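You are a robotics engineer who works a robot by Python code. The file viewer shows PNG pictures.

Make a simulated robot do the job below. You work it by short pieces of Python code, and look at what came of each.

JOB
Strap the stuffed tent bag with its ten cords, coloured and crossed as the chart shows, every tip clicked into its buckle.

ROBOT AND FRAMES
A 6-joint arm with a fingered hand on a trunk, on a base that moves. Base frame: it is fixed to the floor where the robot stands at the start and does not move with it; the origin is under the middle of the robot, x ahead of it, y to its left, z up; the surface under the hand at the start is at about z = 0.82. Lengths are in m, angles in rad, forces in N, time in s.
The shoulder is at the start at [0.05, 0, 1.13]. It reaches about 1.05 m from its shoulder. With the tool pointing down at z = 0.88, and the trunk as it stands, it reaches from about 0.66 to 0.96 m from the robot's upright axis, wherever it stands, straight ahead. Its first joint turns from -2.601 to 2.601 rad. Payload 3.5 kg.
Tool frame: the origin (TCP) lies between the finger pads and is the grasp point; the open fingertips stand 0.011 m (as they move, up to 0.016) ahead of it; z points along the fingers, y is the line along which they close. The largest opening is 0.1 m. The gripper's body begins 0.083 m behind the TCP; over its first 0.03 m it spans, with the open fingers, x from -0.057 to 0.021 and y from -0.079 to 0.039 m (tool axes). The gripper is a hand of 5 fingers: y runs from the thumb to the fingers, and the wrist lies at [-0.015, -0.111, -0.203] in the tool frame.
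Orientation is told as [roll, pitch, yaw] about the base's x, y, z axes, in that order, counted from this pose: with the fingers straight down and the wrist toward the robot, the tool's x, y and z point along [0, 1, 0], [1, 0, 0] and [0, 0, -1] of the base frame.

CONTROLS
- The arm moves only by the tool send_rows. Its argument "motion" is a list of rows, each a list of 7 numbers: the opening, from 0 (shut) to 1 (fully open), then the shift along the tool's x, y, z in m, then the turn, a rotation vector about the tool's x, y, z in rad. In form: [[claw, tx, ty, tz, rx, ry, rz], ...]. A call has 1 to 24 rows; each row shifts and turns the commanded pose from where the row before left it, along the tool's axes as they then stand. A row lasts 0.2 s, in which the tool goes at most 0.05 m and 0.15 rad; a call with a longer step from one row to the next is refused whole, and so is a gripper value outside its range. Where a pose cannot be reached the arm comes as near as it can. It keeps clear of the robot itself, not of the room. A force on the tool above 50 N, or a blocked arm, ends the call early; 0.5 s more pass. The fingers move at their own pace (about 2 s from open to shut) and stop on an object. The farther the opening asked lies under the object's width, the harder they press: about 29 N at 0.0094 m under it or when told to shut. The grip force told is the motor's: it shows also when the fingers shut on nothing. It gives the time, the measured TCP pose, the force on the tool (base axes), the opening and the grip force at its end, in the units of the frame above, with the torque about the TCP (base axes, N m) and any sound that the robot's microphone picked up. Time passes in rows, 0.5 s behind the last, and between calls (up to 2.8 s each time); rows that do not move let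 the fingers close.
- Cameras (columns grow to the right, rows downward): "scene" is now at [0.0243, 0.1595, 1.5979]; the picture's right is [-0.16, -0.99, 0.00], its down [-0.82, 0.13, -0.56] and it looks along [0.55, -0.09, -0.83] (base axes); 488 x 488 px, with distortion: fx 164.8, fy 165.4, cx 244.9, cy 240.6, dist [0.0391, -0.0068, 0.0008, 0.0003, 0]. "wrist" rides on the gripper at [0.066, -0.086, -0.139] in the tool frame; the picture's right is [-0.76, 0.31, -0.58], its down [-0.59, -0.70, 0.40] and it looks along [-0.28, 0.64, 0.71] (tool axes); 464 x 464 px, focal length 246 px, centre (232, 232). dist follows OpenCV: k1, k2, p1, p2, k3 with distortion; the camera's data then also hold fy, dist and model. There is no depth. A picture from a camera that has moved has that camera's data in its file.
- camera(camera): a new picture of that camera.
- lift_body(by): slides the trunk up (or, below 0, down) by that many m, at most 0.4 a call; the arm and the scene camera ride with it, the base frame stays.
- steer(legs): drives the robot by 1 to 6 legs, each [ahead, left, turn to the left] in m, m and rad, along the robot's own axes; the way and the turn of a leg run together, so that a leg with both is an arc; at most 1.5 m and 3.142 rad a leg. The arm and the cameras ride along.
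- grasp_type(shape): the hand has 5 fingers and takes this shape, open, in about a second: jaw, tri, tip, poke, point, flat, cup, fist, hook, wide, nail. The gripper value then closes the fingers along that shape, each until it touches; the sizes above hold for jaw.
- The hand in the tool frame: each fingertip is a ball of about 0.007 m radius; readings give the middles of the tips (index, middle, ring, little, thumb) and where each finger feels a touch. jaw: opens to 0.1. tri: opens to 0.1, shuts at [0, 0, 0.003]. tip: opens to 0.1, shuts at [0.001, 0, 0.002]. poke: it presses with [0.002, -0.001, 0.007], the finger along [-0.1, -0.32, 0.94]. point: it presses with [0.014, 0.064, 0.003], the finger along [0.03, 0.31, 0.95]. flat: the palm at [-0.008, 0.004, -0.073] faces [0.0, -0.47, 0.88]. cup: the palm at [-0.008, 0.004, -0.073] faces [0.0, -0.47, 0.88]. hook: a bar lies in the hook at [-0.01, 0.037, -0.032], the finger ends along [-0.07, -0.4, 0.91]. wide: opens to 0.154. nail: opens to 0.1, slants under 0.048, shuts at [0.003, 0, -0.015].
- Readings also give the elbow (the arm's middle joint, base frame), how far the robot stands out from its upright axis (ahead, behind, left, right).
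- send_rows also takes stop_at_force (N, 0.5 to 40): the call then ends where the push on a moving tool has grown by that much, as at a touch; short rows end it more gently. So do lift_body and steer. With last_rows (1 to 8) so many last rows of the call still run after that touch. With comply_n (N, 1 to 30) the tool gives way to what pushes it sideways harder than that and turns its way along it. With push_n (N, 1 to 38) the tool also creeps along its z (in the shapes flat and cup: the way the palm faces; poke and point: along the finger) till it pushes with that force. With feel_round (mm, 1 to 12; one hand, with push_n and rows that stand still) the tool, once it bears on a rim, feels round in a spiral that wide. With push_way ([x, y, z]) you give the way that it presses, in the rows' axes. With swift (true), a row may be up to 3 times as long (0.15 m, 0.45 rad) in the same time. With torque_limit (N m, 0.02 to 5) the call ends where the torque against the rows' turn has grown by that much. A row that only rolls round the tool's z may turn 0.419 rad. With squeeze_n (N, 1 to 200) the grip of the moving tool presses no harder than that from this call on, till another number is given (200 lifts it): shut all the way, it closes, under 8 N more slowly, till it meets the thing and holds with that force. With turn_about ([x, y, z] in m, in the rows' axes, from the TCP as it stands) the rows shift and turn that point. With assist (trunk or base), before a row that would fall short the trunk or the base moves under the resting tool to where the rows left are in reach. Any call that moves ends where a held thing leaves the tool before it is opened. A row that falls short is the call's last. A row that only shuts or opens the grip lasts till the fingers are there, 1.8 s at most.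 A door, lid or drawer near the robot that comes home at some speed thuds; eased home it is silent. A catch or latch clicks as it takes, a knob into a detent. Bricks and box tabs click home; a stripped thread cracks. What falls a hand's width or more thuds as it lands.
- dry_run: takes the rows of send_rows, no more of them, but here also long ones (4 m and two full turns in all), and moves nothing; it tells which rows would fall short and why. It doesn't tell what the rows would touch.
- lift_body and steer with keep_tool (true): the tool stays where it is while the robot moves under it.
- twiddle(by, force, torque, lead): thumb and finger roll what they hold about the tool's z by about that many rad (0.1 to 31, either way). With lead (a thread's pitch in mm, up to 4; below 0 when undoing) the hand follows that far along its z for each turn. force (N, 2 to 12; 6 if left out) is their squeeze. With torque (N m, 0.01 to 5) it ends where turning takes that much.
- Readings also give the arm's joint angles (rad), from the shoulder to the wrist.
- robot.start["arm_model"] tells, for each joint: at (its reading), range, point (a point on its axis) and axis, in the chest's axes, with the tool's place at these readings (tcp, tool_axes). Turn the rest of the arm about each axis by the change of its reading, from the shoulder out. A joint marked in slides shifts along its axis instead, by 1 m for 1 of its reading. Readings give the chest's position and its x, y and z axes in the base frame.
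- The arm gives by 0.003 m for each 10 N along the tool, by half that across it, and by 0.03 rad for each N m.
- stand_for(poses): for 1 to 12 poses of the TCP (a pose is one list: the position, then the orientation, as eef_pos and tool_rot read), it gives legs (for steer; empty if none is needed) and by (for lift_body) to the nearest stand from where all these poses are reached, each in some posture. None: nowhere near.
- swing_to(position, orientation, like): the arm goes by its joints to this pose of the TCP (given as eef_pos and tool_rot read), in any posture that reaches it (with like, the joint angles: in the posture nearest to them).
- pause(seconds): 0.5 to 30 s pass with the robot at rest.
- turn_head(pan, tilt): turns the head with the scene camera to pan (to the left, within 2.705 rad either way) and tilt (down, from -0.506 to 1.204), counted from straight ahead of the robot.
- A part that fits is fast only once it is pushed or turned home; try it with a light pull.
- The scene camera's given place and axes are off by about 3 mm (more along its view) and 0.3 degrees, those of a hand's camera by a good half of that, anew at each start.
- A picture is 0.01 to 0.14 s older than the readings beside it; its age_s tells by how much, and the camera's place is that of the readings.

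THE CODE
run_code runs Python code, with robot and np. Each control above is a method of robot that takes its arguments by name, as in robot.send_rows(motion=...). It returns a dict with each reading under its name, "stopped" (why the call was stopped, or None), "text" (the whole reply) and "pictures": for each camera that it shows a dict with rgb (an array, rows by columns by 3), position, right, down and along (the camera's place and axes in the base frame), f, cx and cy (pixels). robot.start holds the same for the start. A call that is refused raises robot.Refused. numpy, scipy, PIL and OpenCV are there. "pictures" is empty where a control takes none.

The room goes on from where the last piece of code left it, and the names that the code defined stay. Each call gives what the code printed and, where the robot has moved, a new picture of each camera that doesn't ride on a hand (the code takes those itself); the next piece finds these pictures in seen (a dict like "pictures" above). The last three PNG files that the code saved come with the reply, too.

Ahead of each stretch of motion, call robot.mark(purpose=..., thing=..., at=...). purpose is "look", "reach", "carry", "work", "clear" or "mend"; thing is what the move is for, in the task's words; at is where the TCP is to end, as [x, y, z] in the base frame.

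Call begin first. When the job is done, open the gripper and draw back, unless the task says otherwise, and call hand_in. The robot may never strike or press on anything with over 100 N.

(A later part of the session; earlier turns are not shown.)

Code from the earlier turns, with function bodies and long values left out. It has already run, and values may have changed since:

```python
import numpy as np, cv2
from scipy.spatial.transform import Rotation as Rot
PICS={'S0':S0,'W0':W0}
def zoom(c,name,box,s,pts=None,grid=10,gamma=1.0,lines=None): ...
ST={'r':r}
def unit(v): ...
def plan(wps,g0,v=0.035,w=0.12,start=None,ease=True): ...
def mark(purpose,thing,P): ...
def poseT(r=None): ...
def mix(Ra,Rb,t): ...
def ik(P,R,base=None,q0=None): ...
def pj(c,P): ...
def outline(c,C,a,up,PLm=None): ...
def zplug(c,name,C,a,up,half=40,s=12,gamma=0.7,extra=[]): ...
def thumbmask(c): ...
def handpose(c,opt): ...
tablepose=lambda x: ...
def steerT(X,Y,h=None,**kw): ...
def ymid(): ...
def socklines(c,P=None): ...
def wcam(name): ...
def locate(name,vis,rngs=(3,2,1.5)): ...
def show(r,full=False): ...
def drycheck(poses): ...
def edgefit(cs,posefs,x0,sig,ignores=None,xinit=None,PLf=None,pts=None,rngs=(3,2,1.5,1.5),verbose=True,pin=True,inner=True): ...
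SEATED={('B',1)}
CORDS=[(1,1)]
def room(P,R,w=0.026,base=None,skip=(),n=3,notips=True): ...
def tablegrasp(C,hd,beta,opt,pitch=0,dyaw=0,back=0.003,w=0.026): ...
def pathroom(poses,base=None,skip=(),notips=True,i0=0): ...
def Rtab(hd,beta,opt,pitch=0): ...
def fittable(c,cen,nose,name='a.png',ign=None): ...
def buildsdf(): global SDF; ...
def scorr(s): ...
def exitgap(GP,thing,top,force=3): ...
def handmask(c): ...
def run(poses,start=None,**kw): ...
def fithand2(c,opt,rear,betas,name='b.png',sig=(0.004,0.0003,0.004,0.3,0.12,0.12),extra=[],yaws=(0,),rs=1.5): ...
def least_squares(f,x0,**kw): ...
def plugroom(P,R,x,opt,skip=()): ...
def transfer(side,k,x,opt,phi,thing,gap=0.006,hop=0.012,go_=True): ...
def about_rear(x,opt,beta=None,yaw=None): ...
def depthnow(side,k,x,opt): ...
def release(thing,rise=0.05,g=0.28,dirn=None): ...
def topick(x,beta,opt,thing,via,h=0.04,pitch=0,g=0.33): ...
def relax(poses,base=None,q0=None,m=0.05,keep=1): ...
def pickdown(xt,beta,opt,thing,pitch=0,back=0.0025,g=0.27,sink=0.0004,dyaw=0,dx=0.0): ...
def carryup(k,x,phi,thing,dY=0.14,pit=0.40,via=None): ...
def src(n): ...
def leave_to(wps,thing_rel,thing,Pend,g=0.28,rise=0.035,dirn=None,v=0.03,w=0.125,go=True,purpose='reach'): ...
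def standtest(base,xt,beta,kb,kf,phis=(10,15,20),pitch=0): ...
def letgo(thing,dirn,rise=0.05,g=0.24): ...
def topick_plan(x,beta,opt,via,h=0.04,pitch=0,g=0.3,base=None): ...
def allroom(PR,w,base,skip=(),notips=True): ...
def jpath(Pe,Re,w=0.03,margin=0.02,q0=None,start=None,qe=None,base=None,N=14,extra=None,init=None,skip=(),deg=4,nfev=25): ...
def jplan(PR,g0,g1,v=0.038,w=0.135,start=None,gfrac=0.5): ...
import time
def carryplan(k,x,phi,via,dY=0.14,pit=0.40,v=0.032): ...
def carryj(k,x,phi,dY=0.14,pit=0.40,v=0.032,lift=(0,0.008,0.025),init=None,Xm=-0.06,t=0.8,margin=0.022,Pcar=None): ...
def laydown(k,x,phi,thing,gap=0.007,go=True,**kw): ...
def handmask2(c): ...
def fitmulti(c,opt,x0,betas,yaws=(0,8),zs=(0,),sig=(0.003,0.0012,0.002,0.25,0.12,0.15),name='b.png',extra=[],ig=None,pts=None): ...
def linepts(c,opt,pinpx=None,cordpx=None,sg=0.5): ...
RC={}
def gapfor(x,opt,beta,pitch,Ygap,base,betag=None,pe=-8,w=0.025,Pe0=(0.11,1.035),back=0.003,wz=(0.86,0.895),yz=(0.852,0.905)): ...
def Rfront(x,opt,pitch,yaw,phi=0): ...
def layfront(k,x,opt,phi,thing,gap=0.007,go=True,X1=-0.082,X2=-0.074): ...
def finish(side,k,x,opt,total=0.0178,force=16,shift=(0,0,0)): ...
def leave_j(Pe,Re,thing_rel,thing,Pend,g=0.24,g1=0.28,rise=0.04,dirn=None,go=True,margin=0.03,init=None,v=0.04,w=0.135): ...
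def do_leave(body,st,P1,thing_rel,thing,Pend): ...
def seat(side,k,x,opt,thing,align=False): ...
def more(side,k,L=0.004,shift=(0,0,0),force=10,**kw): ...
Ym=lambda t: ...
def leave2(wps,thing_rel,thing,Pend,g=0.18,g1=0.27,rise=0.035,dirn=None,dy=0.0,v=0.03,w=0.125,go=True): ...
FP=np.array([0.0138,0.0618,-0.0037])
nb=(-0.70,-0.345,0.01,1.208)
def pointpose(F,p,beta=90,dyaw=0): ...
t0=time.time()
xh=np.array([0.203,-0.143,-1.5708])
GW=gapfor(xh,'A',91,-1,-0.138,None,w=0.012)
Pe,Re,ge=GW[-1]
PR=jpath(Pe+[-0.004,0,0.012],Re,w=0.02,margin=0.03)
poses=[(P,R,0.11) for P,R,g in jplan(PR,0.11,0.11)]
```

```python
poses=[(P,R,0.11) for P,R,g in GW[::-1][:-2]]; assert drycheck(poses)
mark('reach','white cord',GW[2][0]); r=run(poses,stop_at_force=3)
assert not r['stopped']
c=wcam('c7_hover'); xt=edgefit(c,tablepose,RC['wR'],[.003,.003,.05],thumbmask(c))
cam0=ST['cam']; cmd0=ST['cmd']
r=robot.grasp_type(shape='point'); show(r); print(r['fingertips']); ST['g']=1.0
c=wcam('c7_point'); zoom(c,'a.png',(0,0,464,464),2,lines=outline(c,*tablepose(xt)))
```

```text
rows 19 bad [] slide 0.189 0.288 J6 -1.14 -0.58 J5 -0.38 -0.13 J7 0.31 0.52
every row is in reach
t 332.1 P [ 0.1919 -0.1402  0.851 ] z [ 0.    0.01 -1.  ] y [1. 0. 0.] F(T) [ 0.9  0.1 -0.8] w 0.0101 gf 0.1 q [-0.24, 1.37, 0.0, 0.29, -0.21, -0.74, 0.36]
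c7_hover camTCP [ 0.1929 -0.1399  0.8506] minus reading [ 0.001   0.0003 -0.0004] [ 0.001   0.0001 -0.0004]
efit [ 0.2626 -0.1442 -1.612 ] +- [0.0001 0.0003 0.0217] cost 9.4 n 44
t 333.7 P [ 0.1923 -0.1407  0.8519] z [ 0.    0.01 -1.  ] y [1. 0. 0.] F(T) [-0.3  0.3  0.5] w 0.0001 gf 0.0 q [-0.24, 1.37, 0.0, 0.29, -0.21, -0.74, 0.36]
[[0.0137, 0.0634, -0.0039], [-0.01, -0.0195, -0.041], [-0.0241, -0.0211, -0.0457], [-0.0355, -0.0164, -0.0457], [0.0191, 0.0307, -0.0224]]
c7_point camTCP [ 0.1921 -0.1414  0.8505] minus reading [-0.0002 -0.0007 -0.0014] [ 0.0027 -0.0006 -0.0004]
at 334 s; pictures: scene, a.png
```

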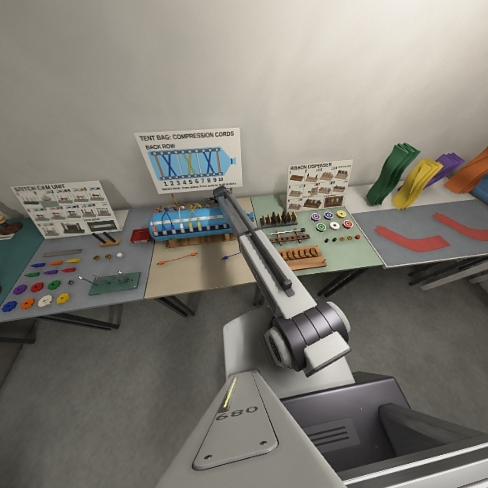

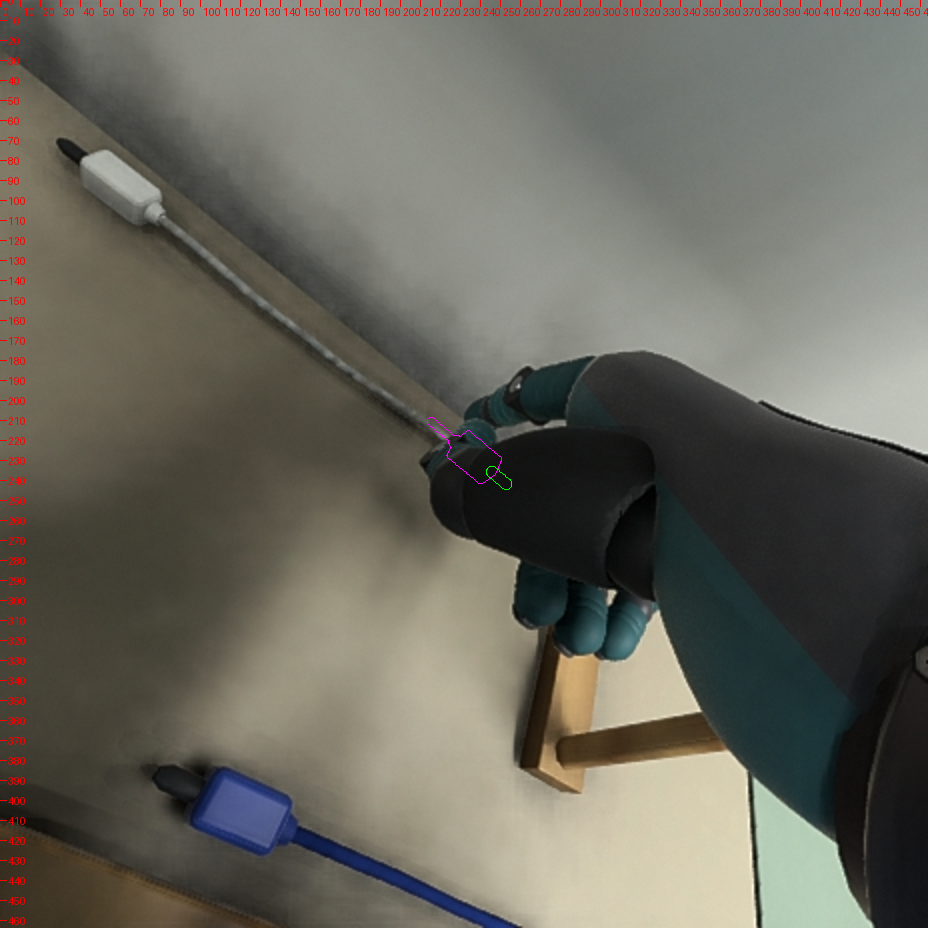

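```python
FP=np.array([0.0137,0.0634,-0.0039])
def bestp(F,beta=91):
    b=[(room(*pointpose(F,p,beta),0.012,n=1)[0][0],-abs(p),p) for p in np.arange(-16,8,0.5)]
    m=max(t[0] for t in b); ps=[t[2] for t in b if t[0]>=m-0.0005]; return float(np.mean(ps)),m
Fs=[(0.268,-0.1265,0.851),(0.277,-0.126,0.843),(0.277,-0.126,0.836),(0.277,-0.126,0.829),(0.268,-0.1257,0.829),(0.258,-0.125,0.829),(0.248,-0.124,0.829),(0.238,-0.1228,0.829),(0.230,-0.1215,0.829)]
poses=[]
for F in Fs:
    p_,m_=bestp(F); P,R=pointpose(F,p_,91); poses.append((P,R,1.0)); print(F,p_,m_,P.round(3))
assert drycheck(poses)
mark('reach','white cord',poses[3][0]); r=run(poses[:4],stop_at_force=3); print(r['fingertips'][0])
assert not r['stopped']
mark('work','white cord',poses[-1][0]); r=run(poses[4:],start=ST['cmd'],stop_at_force=3)
c=wcam('c7_drag'); zoom(c,'a.png',(0,0,464,464),2,gamma=0.8)
```

```text
(0.268, -0.1265, 0.851) 1.5 0.009 [ 0.205 -0.14   0.845]
(0.277, -0.126, 0.843) 2.5 0.008 [ 0.214 -0.14   0.836]
(0.277, -0.126, 0.836) 1.25 0.007 [ 0.214 -0.14   0.83 ]
(0.277, -0.126, 0.829) 0.0 0.008 [ 0.214 -0.14   0.825]
(0.268, -0.1257, 0.829) -1.75 0.008 [ 0.205 -0.139  0.827]
(0.258, -0.125, 0.829) -4.0 0.009 [ 0.194 -0.139  0.829]
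(0.248, -0.124, 0.829) -6.5 0.009 [ 0.185 -0.138  0.832]
(0.238, -0.1228, 0.829) -9.0 0.01 [ 0.175 -0.136  0.835]
(0.23, -0.1215, 0.829) -11.0 0.011 [ 0.167 -0.135  0.837]
rows 9 bad [] slide 0.296 0.313 J6 -0.94 -0.68 J5 -0.23 -0.12 J7 0.31 0.38
every row is in reach
t 335.6 P [ 0.2143 -0.1387  0.8252] z [-0.    0.02 -1.  ] y [ 1.  0. -0.] F(T) [ 0.2 -0.4 -0.3] w 0.0001 gf 0.1 q [-0.23, 1.34, 0.0, 0.32, -0.2, -0.72, 0.35]
[0.0143, 0.0619, -0.0027]
t 338.0 P [ 0.1663 -0.1344  0.8394] z [-0.19  0.02 -0.98] y [ 0.98  0.   -0.19] F(T) [ 0.4 -0.1 -0.2] w 0.0001 gf 0.1 q [-0.24, 1.38, 0.0, 0.31, -0.12, -0.94, 0.3]
c7_drag camTCP [ 0.1665 -0.1343  0.8393] minus reading [ 0.0002  0.0001 -0.0001] [-0.0008 -0.001   0.0004]
at 338 s; pictures: scene, a.png
```

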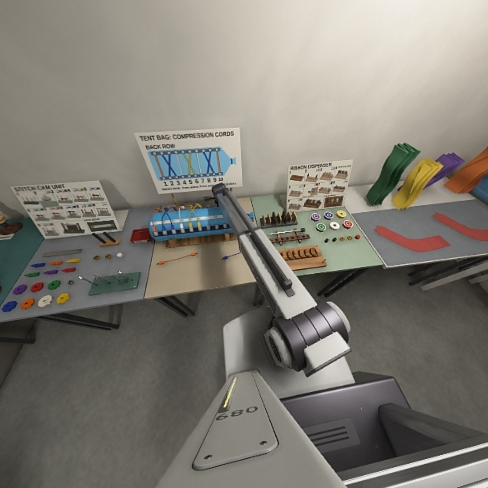

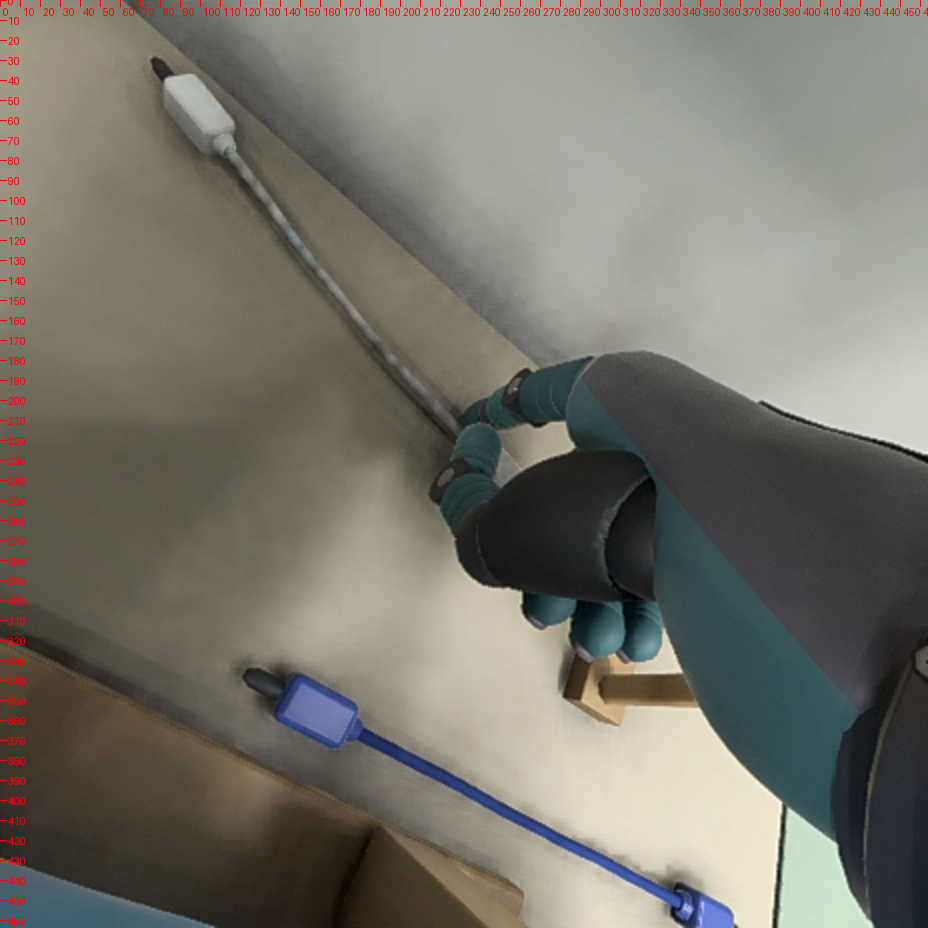

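```python
print(ST['r']['fingertips'])
Pa,Ra=pointpose((0.234,-0.1215,0.843),-7.5,91); Ph,Rh=np.array([0.192,-0.137,0.856]),Rtab(-1.5708-0.05,91,'A',0.5)
poses=plan([(Pa,Ra,1.0),(Ph,Rh,1.0)],1.0,v=0.01,w=0.05,ease=False)
for P,R,g in poses: print(P,room(P,R,0.012,n=2))
print(room(Ph,Rh,0.1,n=4,notips=False))
assert drycheck(poses)
mark('reach','white cord',np.array([0.217,-0.135,0.832])); r=run(poses,stop_at_force=3)
r=robot.grasp_type(shape='tip'); show(r); print(r['fingertips']); ST['g']=1.0
c=wcam('c7_open'); zoom(c,'a.png',(0,0,464,464),2,gamma=0.8)
```

```text
[[0.0143, 0.0619, -0.0027], [-0.0099, -0.0197, -0.0444], [-0.0227, -0.0231, -0.0505], [-0.0342, -0.0189, -0.0551], [0.0178, 0.0298, -0.0248]]
[ 0.1689 -0.1349  0.845 ] [(0.012, 'wrist', 'B9'), (0.013, 'wrist', 'chart')]
[ 0.1725 -0.1354  0.8489] [(0.011, 'wrist', 'B9'), (0.014, 'wrist', 'chart')]
[ 0.1776 -0.1359  0.8521] [(0.01, 'wrist', 'B9'), (0.014, 'wrist', 'chart')]
[ 0.1841 -0.1365  0.8546] [(0.01, 'wrist', 'B9'), (0.013, 'wrist', 'chart')]
[ 0.192 -0.137  0.856] [(0.01, 'wrist', 'B9'), (0.012, 'wrist', 'chart')]
[(0.01, 'wrist', 'B9'), (0.012, 'wrist', 'chart'), (0.014, 'camera', 'B7'), (0.023, 'thumb', 'table')]
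rows 5 bad [] slide 0.286 0.295 J6 -0.9 -0.76 J5 -0.26 -0.14 J7 0.32 0.45
every row is in reach
t 339.6 P [ 0.1917 -0.1366  0.8558] z [ 0.    0.02 -1.  ] y [ 1.   -0.05  0.  ] F(T) [-0.  -0.1 -0.7] w 0.0001 gf 0.0 q [-0.25, 1.38, 0.0, 0.29, -0.25, -0.76, 0.44]
t 340.5 P [ 0.1915 -0.1366  0.8559] z [ 0.01  0.02 -1.  ] y [ 1.   -0.05  0.01] F(T) [ 0.8  0.6 -0.4] w 0.1 gf 0.0 q [-0.25, 1.38, 0.0, 0.29, -0.25, -0.76, 0.44]
[[0.0009, 0.0558, -0.0009], [-0.0092, -0.013, -0.0336], [-0.0233, -0.0187, -0.0444], [-0.034, -0.0169, -0.0513], [0.0011, -0.053, 0.0034]]
c7_open camTCP [ 0.1908 -0.1366  0.855 ] minus reading [-0.0007 -0.     -0.0009] [ 0.0009  0.0012 -0.0011]
at 341 s; pictures: scene, a.png
```

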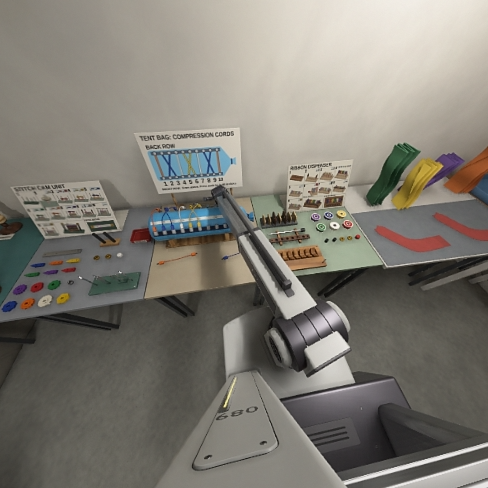

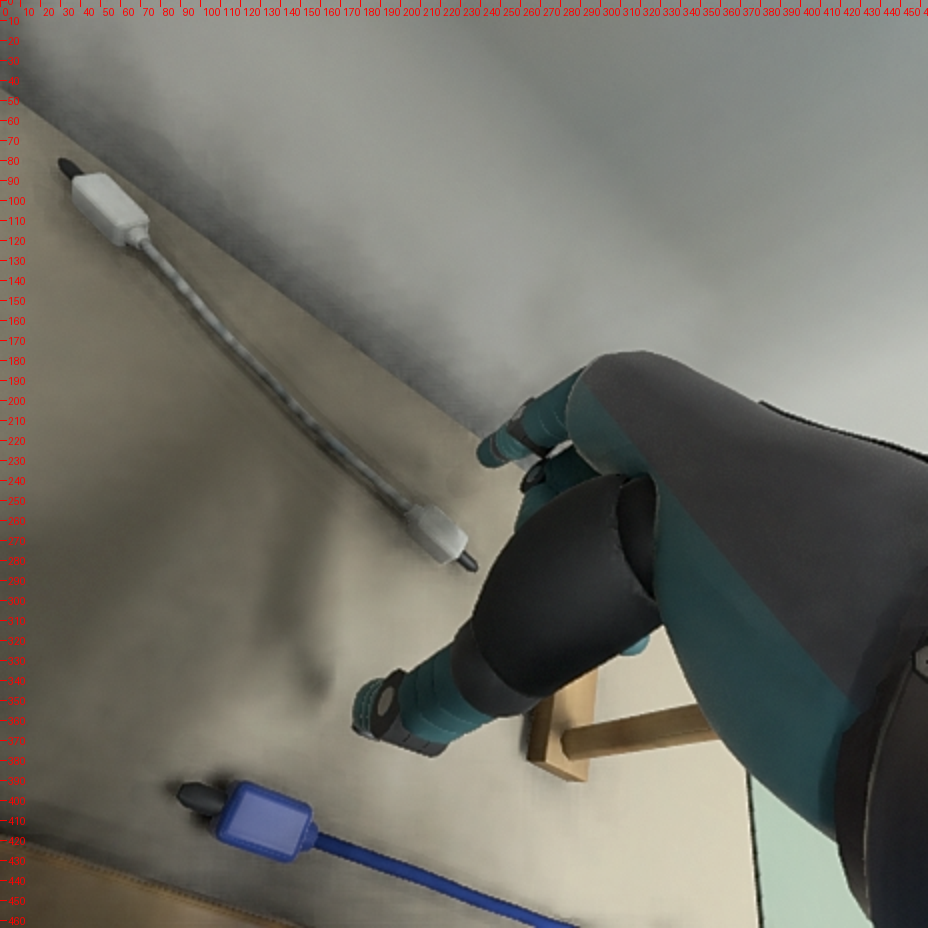

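```python
xt=fittable(c,(218.5,267),(238,285),'b.png',np.zeros((464,464),bool))
res=[]
for beta in (80,84,88,92):
  for dyaw in (0,4,8):
    for p in np.arange(0,6.1,0.5):
        Pg,Rg=tablegrasp(xt[:2],xt[2],beta,'A',p,dyaw,back=0.003,w=0.025); ro=room(Pg,Rg,0.025,n=3); res.append((ro[0][0],-dyaw,beta,p,ro))
res.sort(key=lambda t:(-t[0],-t[1]))
for t in res[:10]: print(t)
```

```text
efit [ 0.2148 -0.14   -1.7198] +- [0.0002 0.0002 0.0157] cost 9.7 n 45
(0.01, -4, 88, np.float64(3.0), [(0.01, 'wrist', 'chart'), (0.011, 'wrist', 'B8'), (0.013, 'camera', 'B7')])
(0.009, 0, 88, np.float64(2.5), [(0.009, 'wrist', 'chart'), (0.01, 'wrist', 'B8'), (0.015, 'j6', 'B8')])
(0.009, 0, 92, np.float64(2.0), [(0.009, 'wrist', 'chart'), (0.01, 'wrist', 'B9'), (0.016, 'j6', 'B8')])
(0.009, -4, 88, np.float64(2.5), [(0.009, 'wrist', 'chart'), (0.012, 'wrist', 'B8'), (0.014, 'camera', 'B7')])
(0.009, -4, 88, np.float64(3.5), [(0.009, 'wrist', 'B8'), (0.011, 'wrist', 'chart'), (0.012, 'camera', 'B7')])
(0.008, 0, 80, np.float64(3.5), [(0.008, 'wrist', 'B8'), (0.009, 'wrist', 'chart'), (0.011, 'j6', 'B7')])
(0.008, 0, 88, np.float64(3.0), [(0.008, 'wrist', 'B8'), (0.01, 'wrist', 'chart'), (0.013, 'j6', 'B8')])
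(0.008, 0, 92, np.float64(1.5), [(0.008, 'wrist', 'chart'), (0.011, 'wrist', 'B9'), (0.017, 'j6', 'B8')])
(0.008, 0, 92, np.float64(2.5), [(0.008, 'wrist', 'B9'), (0.011, 'wrist', 'chart'), (0.015, 'j6', 'B8')])
(0.008, -4, 84, np.float64(2.5), [(0.008, 'wrist', 'chart'), (0.009, 'wrist', 'B8'), (0.015, 'j6', 'B8')])
at 341 s; pictures: b.png
```

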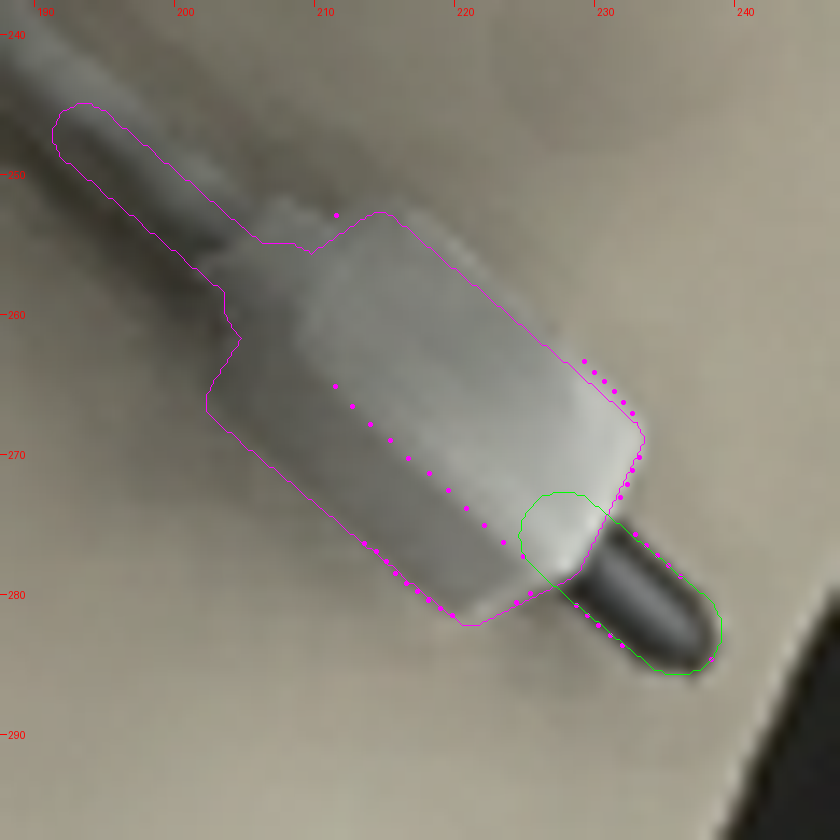

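```python
Pg,Rg=tablegrasp(xt[:2],xt[2],88,'A',2.5,2,back=0.003,w=0.025); Pp,Rp=tablegrasp(xt[:2],xt[2],88,'A',4,2,back=0.003,w=0.025); Pp=Pp+[-0.001,0,0.012]
P0,Rc=poseT(); n=9; poses=[(P0+(Pp-P0)*(i+1)/n,mix(Rc,Rp,(i+1)/n),0.25) for i in range(n)]; pathroom(poses); assert drycheck(poses)
mark('reach','white cord',Pg); r=run(poses,stop_at_force=3); assert not r['stopped']
c=wcam('c7_pre'); xt=edgefit(c,tablepose,xt,[.003,.003,.05],thumbmask(c)); zplug(c,'a.png',*tablepose(xt))
Cl=pickdown(xt,88,'A','white cord',pitch=2.5,dyaw=2,back=0.003,g=0.25,sink=0.0006)
c=wcam('c7_held'); P,R=poseT(); Cl=R.T@(tablepose(xt)[0]-P)
XH=fitmulti(c,'A',[Cl[0],ymid(),Cl[2],np.radians(88),0,0],[84,92],yaws=(0,6),ig=handmask(c))
```

```text
room [((0.008, 'wrist', 'chart'), 8), ((0.009, 'wrist', 'chart'), 7), ((0.01, 'wrist', 'B9'), 0)]
rows 9 bad [] slide 0.288 0.304 J6 -0.76 -0.74 J5 -0.43 -0.28 J7 0.47 0.62
every row is in reach
t 342.8 P [ 0.2147 -0.137   0.8457] z [ 0.07 -0.04 -1.  ] y [ 0.99 -0.12  0.07] F(T) [ 0.  -0.2  0.2] w 0.0228 gf 0.0 q [-0.27, 1.36, 0.0, 0.31, -0.43, -0.74, 0.61]
c7_pre camTCP [ 0.2149 -0.1371  0.8452] minus reading [ 0.0002 -0.0001 -0.0005] [ 0.0008 -0.0031 -0.0006]
efit [ 0.2155 -0.1402 -1.7355] +- [0.0002 0.0002 0.0174] cost 9.3 n 30
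rows 9 bad [] slide 0.309 0.314 J6 -0.76 -0.75 J5 -0.43 -0.42 J7 0.62 0.63
  >> stopped in row 8: the force on the tool changed by as much as was asked; the commanded pose now lies on the row's line, as far along as the tool got
t 345.0 P [ 0.2157 -0.1374  0.8338] z [ 0.04 -0.04 -1.  ] y [ 0.99 -0.13  0.04] F(T) [ 0.2  0.8 -0.1] w 0.0248 gf 0.0 q [-0.27, 1.35, 0.0, 0.32, -0.42, -0.76, 0.62]
plug in tool [-0.0026 -0.0001  0.0075]
  >> mean force: [-0.07, 0.2, 0.11]
  >> touch: [[0.003, 0.0153, 0.0029], -, -, -, [0.0021, 0.0015, 0.0012]]
t 347.9 P [ 0.2164 -0.1369  0.8336] z [ 0.03 -0.04 -1.  ] y [ 0.99 -0.13  0.04] F(T) [ 0.6 -0.1 -0.6] w 0.0188 gf 20.4 q [-0.27, 1.35, 0.0, 0.32, -0.42, -0.76, 0.62]
[[0.0023, 0.0198, 0.0029], [-0.0084, -0.0115, -0.0359], [-0.023, -0.0185, -0.0507], [-0.0299, -0.0186, -0.0601], [0.0025, -0.0048, 0.0008]]
c7_held camTCP [ 0.2172 -0.1371  0.8331] minus reading [ 0.0007 -0.0002 -0.0005] [ 0.002  -0.0018  0.0003]
   -5.1 [-0.0008  0.0085  0.007 ] [84.3  2.7  0.5] nose [-0.0242  0.0096  0.0093]
   -5.1 [-0.001   0.0083  0.0065] [90.7 -2.   5.3] nose [-0.0245  0.0075  0.0063]
   -5.0 [-0.001   0.0083  0.0065] [90.6 -1.9  5.5] nose [-0.0245  0.0075  0.0063]
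   -4.6 [-0.0011  0.0083  0.0066] [90.4 -1.7  4.8] nose [-0.0245  0.0076  0.0064]
efit [-0.0009  0.0085  0.0071  1.4773  0.0445 -0.0327] +- [0.0006 0.0009 0.0012 0.0472 0.0348 0.0943] cost 2.4 n 19
at 348 s; pictures: scene, a.png, b.png
```

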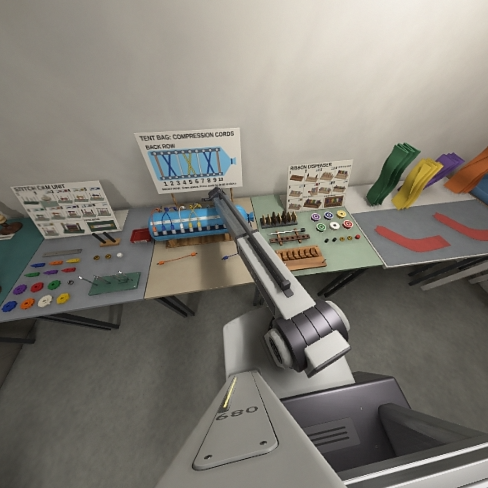

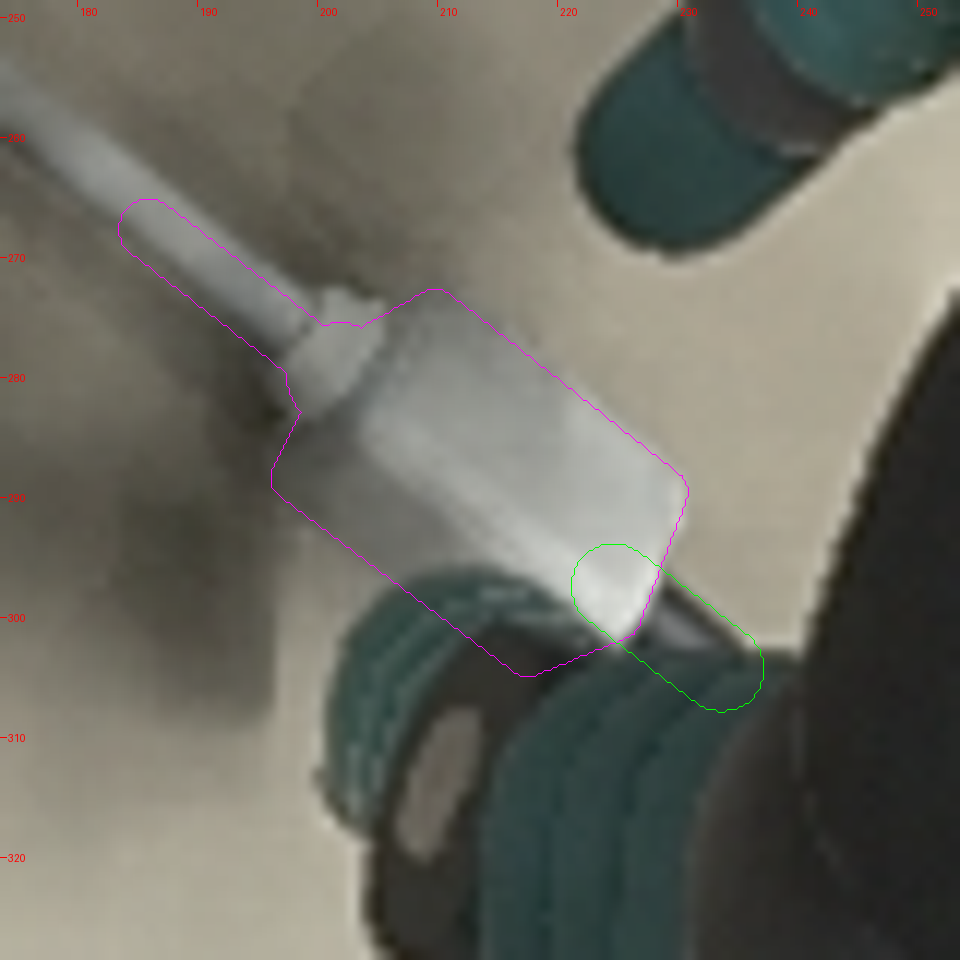

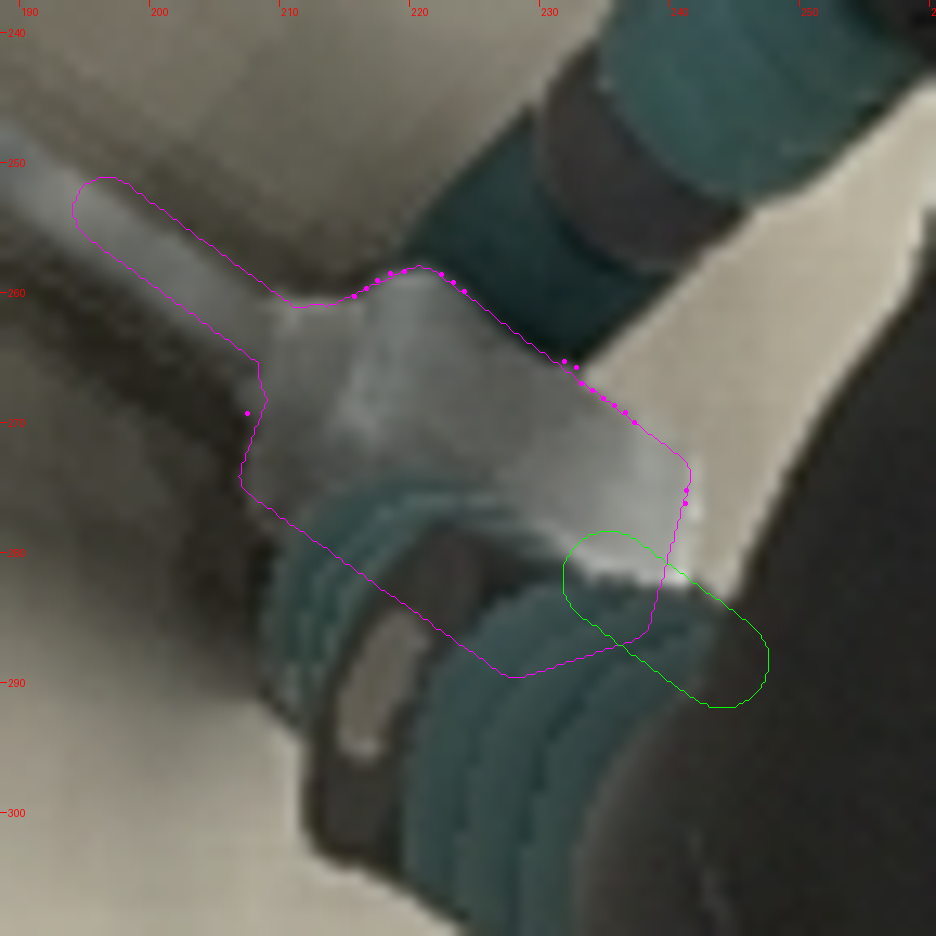

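```python
P0,Rc=poseT(); dv=Rc[:,1]*0.003+np.array([0,0,-0.003]); print(room(P0+dv,Rc,0.02))
mark('mend','white cord',P0+dv)
poses=[(P0+Rc[:,1]*0.002,Rc,0.21),(P0+Rc[:,1]*0.003,Rc,0.21),(P0+dv*[1,1,0.5],Rc,0.21),(P0+dv,Rc,0.21)]+[(P0+dv,Rc,0)]*6
r=run(poses); print(r['fingertips'])
c=wcam('c7_held'); P,R=poseT()
XH=fitmulti(c,'A',[-0.0015,ymid(),P[2]-0.8264,np.radians(88),0,0],[84,92],yaws=(0,6),ig=handmask(c))
```

```text
[(0.007, 'wrist', 'chart'), (0.012, 'j6', 'B8'), (0.013, 'wrist', 'B8')]
  >> mean force: [0.02, -0.17, 0.32]
  >> touch: [[0.0002, 0.0147, 0.0025], -, -, -, [0.0013, 0.0004, 0.0009]]
t 350.5 P [ 0.218  -0.1372  0.8309] z [ 0.04 -0.04 -1.  ] y [ 0.99 -0.13  0.04] F(T) [-0.  -0.4 -0.5] w 0.018 gf 20.3 q [-0.26, 1.35, 0.0, 0.32, -0.42, -0.76, 0.62]
[[0.0001, 0.0189, 0.0034], [-0.0078, -0.0146, -0.0462], [-0.023, -0.0201, -0.0551], [-0.0317, -0.0171, -0.0629], [0.0006, -0.004, 0.001]]
c7_held camTCP [ 0.2193 -0.1384  0.8309] minus reading [ 0.0013 -0.0012  0.    ] [-0.0006  0.      0.0012]
   -5.4 [-0.0019  0.0074  0.0046] [85.4 -1.4 -0.5] nose [-0.0254  0.0069  0.0065]
   -5.3 [-0.0019  0.0074  0.0046] [85.4 -1.4 -0.2] nose [-0.0253  0.0069  0.0065]
   -5.3 [-0.0019  0.0074  0.0046] [85.4 -1.4 -0.2] nose [-0.0253  0.0069  0.0065]
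   -5.3 [-0.0019  0.0074  0.0046] [85.3 -1.3 -0.2] nose [-0.0253  0.0069  0.0065]
efit [-0.0019  0.0074  0.0046  1.4905 -0.024  -0.0048] +- [0.0006 0.0009 0.0012 0.0501 0.0435 0.0924] cost 3.1 n 21
at 351 s; pictures: scene, b.png
```

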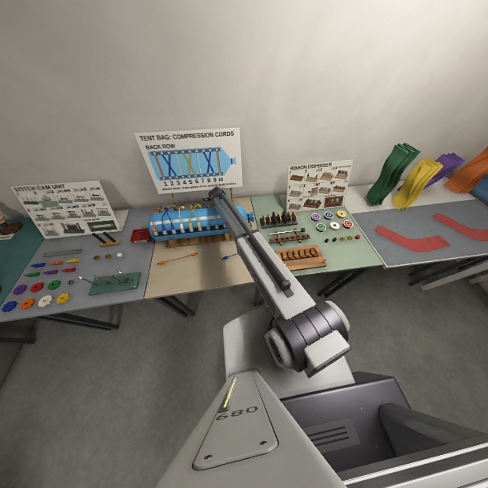

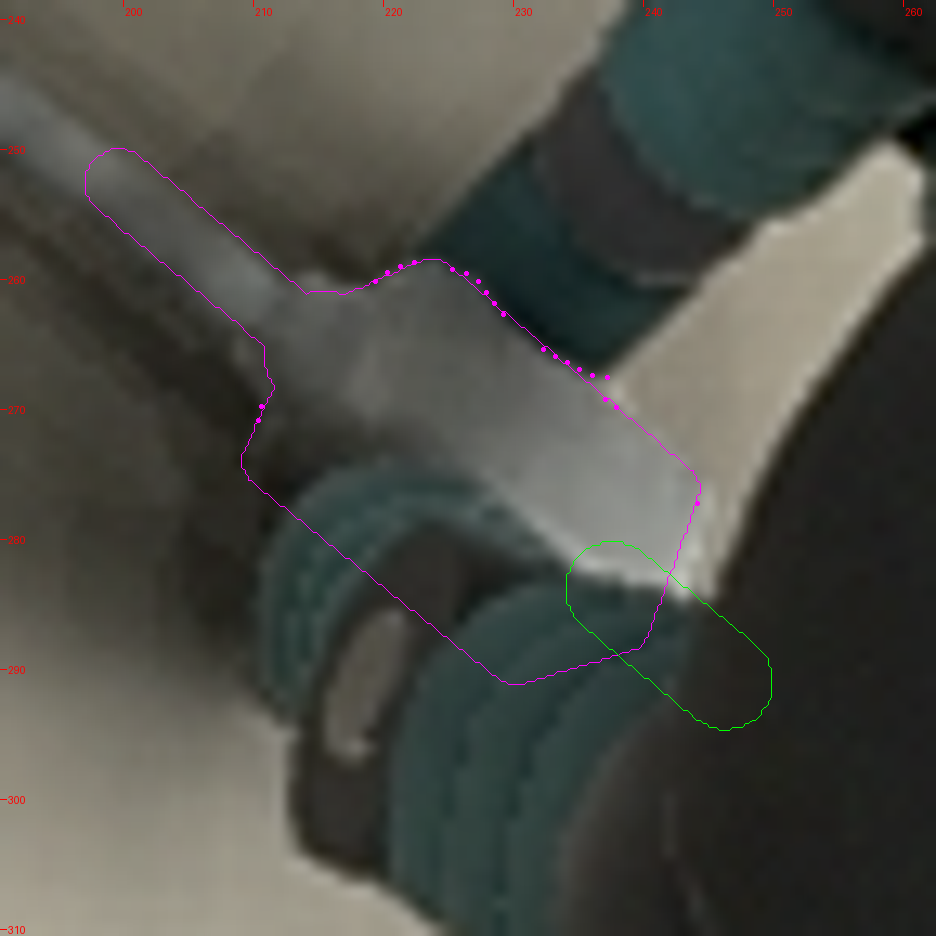

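```python
XH[5]=0
GW=gapfor(np.array([0.2185,-0.1413,-1.70]),'A',88,2.5,-0.138,None,betag=90,w=0.014)
r=exitgap(GW,'white cord',np.array([0.11,-0.138,1.19]))
```

```text
[ 0.219 -0.139  0.833] 2.0 0.14 [(0.004, 'wrist', 'chart'), (0.015, 'wrist', 'B8')]
[ 0.219 -0.139  0.844] 5.0 0.14 [(0.008, 'wrist', 'chart'), (0.012, 'wrist', 'B8')]
[ 0.211 -0.139  0.854] 6.0 0.14 [(0.011, 'wrist', 'B8'), (0.011, 'wrist', 'chart')]
[ 0.203 -0.138  0.864] 6.0 0.14 [(0.011, 'wrist', 'B9'), (0.012, 'wrist', 'chart')]
[ 0.193 -0.138  0.874] 6.0 0.13 [(0.012, 'wrist', 'B9'), (0.015, 'wrist', 'chart')]
[ 0.183 -0.138  0.884] 6.0 0.13 [(0.012, 'wrist', 'B9'), (0.013, 'palm', 'chart')]
[ 0.168 -0.138  0.894] 7.0 0.12 [(0.009, 'wrist', 'B9'), (0.01, 'palm', 'chart')]
[ 0.153 -0.138  0.904] 10.0 0.12 [(0.008, 'wrist', 'B9'), (0.009, 'palm', 'chart')]
[ 0.15  -0.138  0.914] 14.0 0.12 [(0.008, 'knuckle', 'chart'), (0.008, 'thumb5', 'B8')]
[ 0.148 -0.138  0.924] 16.5 0.12 [(0.005, 'thumb4', 'B8'), (0.005, 'knuckle', 'chart')]
[ 0.145 -0.138  0.934] 16.0 0.12 [(0.006, 'thumb4', 'B8'), (0.006, 'knuckle', 'chart')]
[ 0.139 -0.138  0.944] 14.0 0.12 [(0.008, 'thumb4', 'B8'), (0.008, 'index4', 'chart')]
[ 0.132 -0.138  0.954] 12.0 0.12 [(0.009, 'index4', 'chart'), (0.009, 'thumb3', 'B8')]
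[ 0.128 -0.138  0.964] 10.0 0.12 [(0.011, 'thumb3', 'B8'), (0.012, 'index4', 'chart')]
[ 0.124 -0.138  0.975] 7.5 0.12 [(0.013, 'index3', 'chart'), (0.015, 'thumb2', 'B8')]
[ 0.122 -0.138  0.985] 4.0 0.12 [(0.013, 'index3', 'chart'), (0.017, 'index4', 'chart')]
[ 0.12  -0.138  0.995] 0.5 0.12 [(0.016, 'index3', 'chart'), (0.019, 'index4', 'chart')]
[ 0.116 -0.138  1.005] -2.0 0.12 [(0.021, 'index3', 'chart'), (0.023, 'index4', 'chart')]
[ 0.114 -0.138  1.015] -4.0 0.12 [(0.024, 'index3', 'chart'), (0.025, 'index4', 'chart')]
[ 0.112 -0.138  1.025] -6.0 0.12 [(0.028, 'index3', 'chart'), (0.028, 'index4', 'chart')]
[ 0.11  -0.138  1.035] -8.0 0.12 [(0.031, 'index4', 'chart'), (0.031, 'index3', 'chart')]
rows 16 bad [] slide 0.182 0.308 J6 -0.93 -0.53 J5 -0.49 -0.22 J7 0.36 0.66
every row is in reach
  >> touch: [[0.0058, 0.0139, 0.0038], -, -, -, [0.005, 0.001, 0.0018]]
t 359.0 P [ 0.1183 -0.1374  0.9954] z [ 0.01  0.   -1.  ] y [1.   0.   0.01] F(T) [1.1 1.  0. ] w 0.0188 gf 19.8 q [-0.27, 1.56, 0.0, 0.2, -0.21, -0.93, 0.36]
at 359 s; pictures: scene
```

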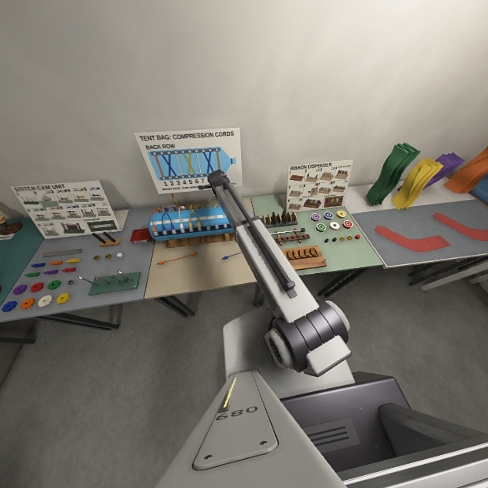

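```python
from scipy.optimize import brentq
def hang(th0,L,k,qr,n=40):
    """planar hanging cord; th0: root direction above the horizontal; k=W/EI; qr: cord weight/W. returns points from the neck, end direction"""
    ds=L/n
    def shoot(M0):
        th=th0;M=M0;p=np.zeros(2);Ps=[p.copy()]
        for i in range(n):
            V=k*(1+qr*(1-(i+.5)/n)); thm=th+M*ds/2; p=p+ds*np.array([np.cos(thm),np.sin(thm)]); Mn=M+V*np.cos(thm)*ds; th+=(M+Mn)/2*ds; M=Mn; Ps.append(p.copy())
        return M+k*0.0155*np.cos(th),np.array(Ps),th
    hi=0;lo=-1
    while shoot(lo)[0]>0: hi=lo; lo-=1
    M0=brentq(lambda m:shoot(m)[0],lo,hi); return shoot(M0)[1:]
def hang3(C,a,L,k,qr,dpsi=0):
    N=C-a*0.0155; h=Rot.from_euler('z',dpsi).apply(unit([-a[0],-a[1],0])); Ps,th=hang(np.arcsin(-a[2]),L,k,qr); e=h*np.cos(th)+np.array([0,0,1])*np.sin(th)
    Q=N+Ps[:,:1]*h+Ps[:,1:]*np.array([0,0,1.]); return Q,Q[-1]+e*0.0155,e
def fithang(c,x,opt,pts,cen,L,k0=350,qr=0.5,name=None):
    C,a,up=handpose(c,opt)(x)
    def f(v):
        Q,Cf,e=hang3(C,a,L,v[0]*100,qr,v[1]); uv=pj(c,Q)[0]
        dd=[np.min([np.linalg.norm(p-(uv[i]+np.clip((p-uv[i])@(uv[i+1]-uv[i])/((uv[i+1]-uv[i])**2).sum(),0,1)*(uv[i+1]-uv[i]))) for i in range(len(uv)-1)]) for p in np.array(pts,float)]
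        return np.r_[np.array(dd)*0.5,pj(c,Cf)[0][0]-cen]
    s_=least_squares(f,[k0/100,0],x_scale=[1,0.1]); Q,Cf,e=hang3(C,a,L,s_.x[0]*100,qr,s_.x[1]); print('k',s_.x[0]*100,'dpsi',np.degrees(s_.x[1]),'res',s_.fun.round(1),'free C',Cf,'rel',Cf-C,'dir',e)
    if name: zoom(c,name,(0,0,464,464),2,lines=[pj(c,Q)[0]]+outline(c,Cf,e,unit(np.cross(e,[0,1,0]))))
    return s_.x,Cf,e
fithang(PICS['c4_up'],[0.0015,0.0019,0.0056,0.82,0.1,0],'A',[(60,233),(100,230),(140,231),(180,239),(200,249)],np.array([22,238.]),0.148,name='a.png')
fithang(PICS['c6_up'],[0.0006,0.0017,0.0057,0.805,0.018,0],'A',[(50,267),(90,251),(130,243),(170,245),(200,254)],np.array([19,278.]),0.158)
fithang(PICS['c5_land'],[0.0023,0.0011,0.0065,1.49,0,0],'B',[(200,335),(230,329)],np.array([181,338.]),0.158,name='b.png')
fithang(PICS['c5_up'],[0.0023,0.0011,0.0065,1.49,0,0],'B',[(215,336),(232,332)],np.array([199,339.]),0.158)
```

```text
k 278.4658636212602 dpsi -7.093541305644334 res [ 1.6  2.7  2.   0.2  0.5 -0.2  2.1] free C [-0.0407 -0.066   1.0684] rel [-0.1055  0.0042 -0.1035] dir [-0.2451  0.0136 -0.9694]
Traceback (most recent call last):
  File "code69", line 4, in <lambda>
    x0=np.array(x0,float); s=so.least_squares(lambda d:f(x0+d),np.zeros(len(x0)),**kw); s.x=x0+s.x; return s
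                                                       ~^^^^^^
  File "code173", line 19, in f
    Q,Cf,e=hang3(C,a,L,v[0]*100,qr,v[1]); uv=pj(c,Q)[0]
           ~~~~~^^^^^^^^^^^^^^^^^^^^^^^^
  File "code173", line 14, in hang3
    N=C-a*0.0155; h=Rot.from_euler('z',dpsi).apply(unit([-a[0],-a[1],0])); Ps,th=hang(np.arcsin(-a[2]),L,k,qr); e=h*np.cos(th)+np.array([0,0,1])*np.sin(th)
                                                                                 ~~~~^^^^^^^^^^^^^^^^^^^^^^^^^
  File "code173", line 12, in hang
    M0=brentq(lambda m:shoot(m)[0],lo,hi); return shoot(M0)[1:]
ValueError: f(a) and f(b) must have different signs
at 359 s; pictures: a.png
```

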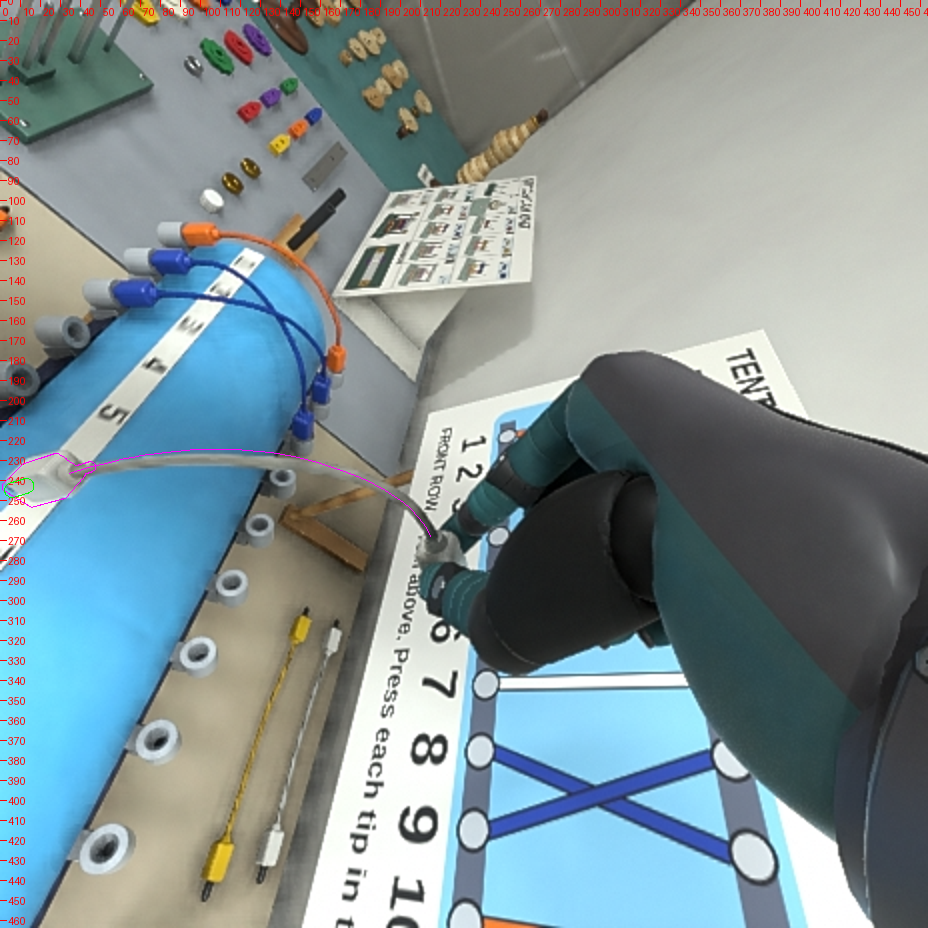

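```python
_h3=hang3
def hang3(C,a,L,k,qr,dpsi=0): return _h3(C,a,L,float(np.clip(k,80,900)),qr,dpsi)
fithang(PICS['c6_up'],[0.0006,0.0017,0.0057,0.805,0.018,0],'A',[(50,267),(90,251),(130,243),(170,245),(200,254)],np.array([19,278.]),0.158)
fithang(PICS['c5_land'],[0.0023,0.0011,0.0065,1.49,0,0],'B',[(200,335),(230,329)],np.array([181,338.]),0.158)
fithang(PICS['c5_up'],[0.0023,0.0011,0.0065,1.49,0,0],'B',[(215,336),(232,332)],np.array([199,339.]),0.158)
c=wcam('c7_out'); zoom(c,'a.png',(0,0,464,464),2,gamma=0.8)
XH=fitmulti(c,'A',[0.002,ymid(),0.005,np.radians(88),0,0],[84,92,100],yaws=(-6,0,6),ig=handmask(c))
```

```text
Traceback (most recent call last):
  File "code173", line 19, in f
    Q,Cf,e=hang3(C,a,L,v[0]*100,qr,v[1]); uv=pj(c,Q)[0]
           ~~~~~^^^^^^^^^^^^^^^^^^^^^^^^
  File "code174", line 2, in hang3
    def hang3(C,a,L,k,qr,dpsi=0): return _h3(C,a,L,float(np.clip(k,80,900)),qr,dpsi)
                                         ~~~^^^^^^^^^^^^^^^^^^^^^^^^^^^^^^^^^^^^^^^^
  File "code173", line 14, in hang3
    N=C-a*0.0155; h=Rot.from_euler('z',dpsi).apply(unit([-a[0],-a[1],0])); Ps,th=hang(np.arcsin(-a[2]),L,k,qr); e=h*np.cos(th)+np.array([0,0,1])*np.sin(th)
                                                                                 ~~~~^^^^^^^^^^^^^^^^^^^^^^^^^
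  File "code173", line 12, in hang
    M0=brentq(lambda m:shoot(m)[0],lo,hi); return shoot(M0)[1:]
ValueError: f(a) and f(b) must have different signs
at 359 s; pictures: none, as the robot has not moved
```

```python
def hang(th0,L,k,qr,n=40):
    ds=L/n
    def shoot(le):
        te=-np.pi/2+np.exp(le); th=te; M=k*0.0155*np.cos(th); p=np.zeros(2); Ps=[p.copy()]
        for i in range(n):
            V=k*(1+qr*(i+.5)/n); thm=th+M*ds/2; p=p-ds*np.array([np.cos(thm),np.sin(thm)]); Mn=M+V*np.cos(min(thm,np.pi/2))*ds; th+=(M+Mn)/2*ds; M=Mn; Ps.append(p.copy())
        return th-th0,np.array(Ps)[::-1]-p,te
    le=brentq(lambda l:shoot(l)[0],-9,np.log(th0+np.pi/2)); return shoot(le)[1:]
fithang(PICS['c6_up'],[0.0006,0.0017,0.0057,0.805,0.018,0],'A',[(50,267),(90,251),(130,243),(170,245),(200,254)],np.array([19,278.]),0.158)
fithang(PICS['c5_land'],[0.0023,0.0011,0.0065,1.49,0,0],'B',[(200,335),(230,329)],np.array([181,338.]),0.158)
fithang(PICS['c5_up'],[0.0023,0.0011,0.0065,1.49,0,0],'B',[(215,336),(232,332)],np.array([199,339.]),0.158)
c=wcam('c7_out'); zoom(c,'a.png',(0,0,464,464),2,gamma=0.8)
XH=fitmulti(c,'A',[0.002,ymid(),0.005,np.radians(88),0,0],[84,92,100],yaws=(-6,0,6),ig=handmask(c))
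```

```text
k 420.0067138348211 dpsi -1.0249833596536242 res [1.3 1.2 1.1 1.6 1.3 0.1 1.9] free C [-0.0244 -0.138   1.0483] rel [-0.088   0.001  -0.1246] dir [-0.1013  0.0014 -0.9949]
k 263.9691984060199 dpsi -3.318873795218206 res [ 0.9  2.5  0.1 -1.4] free C [ 0.0404 -0.1501  1.0621] rel [ 0.1088 -0.0134 -0.1078] dir [ 0.2299 -0.0299 -0.9728]
k 279.1646493416062 dpsi 0.05751287037257851 res [ 0.4  0.9 -0.  -0.6] free C [ 0.1334 -0.0669  1.058 ] rel [ 0.0736 -0.0697 -0.1243] dir [ 0.1336 -0.1266 -0.9829]
c7_out camTCP [ 0.1192 -0.1383  0.9935] minus reading [ 0.0009 -0.0008 -0.0019] [ 0.0011  0.0005 -0.002 ]
   -8.2 [0.0022 0.0072 0.0056] [87.4  0.6 -8. ] nose [-0.0213  0.0075  0.0067]
   -8.2 [0.0022 0.0072 0.0056] [87.4  0.7 -8. ] nose [-0.0213  0.0075  0.0067]
   -8.2 [0.0022 0.0072 0.0056] [87.4  0.7 -8. ] nose [-0.0213  0.0075  0.0067]
   -8.2 [0.0022 0.0072 0.0056] [87.4  0.6 -8.1] nose [-0.0213  0.0075  0.0067]
efit [ 0.0022  0.0072  0.0056  1.5265  0.0109 -0.1405] +- [0.0006 0.0009 0.0012 0.0558 0.043  0.126 ] cost 5.0 n 33
at 360 s; pictures: a.png, b.png
```

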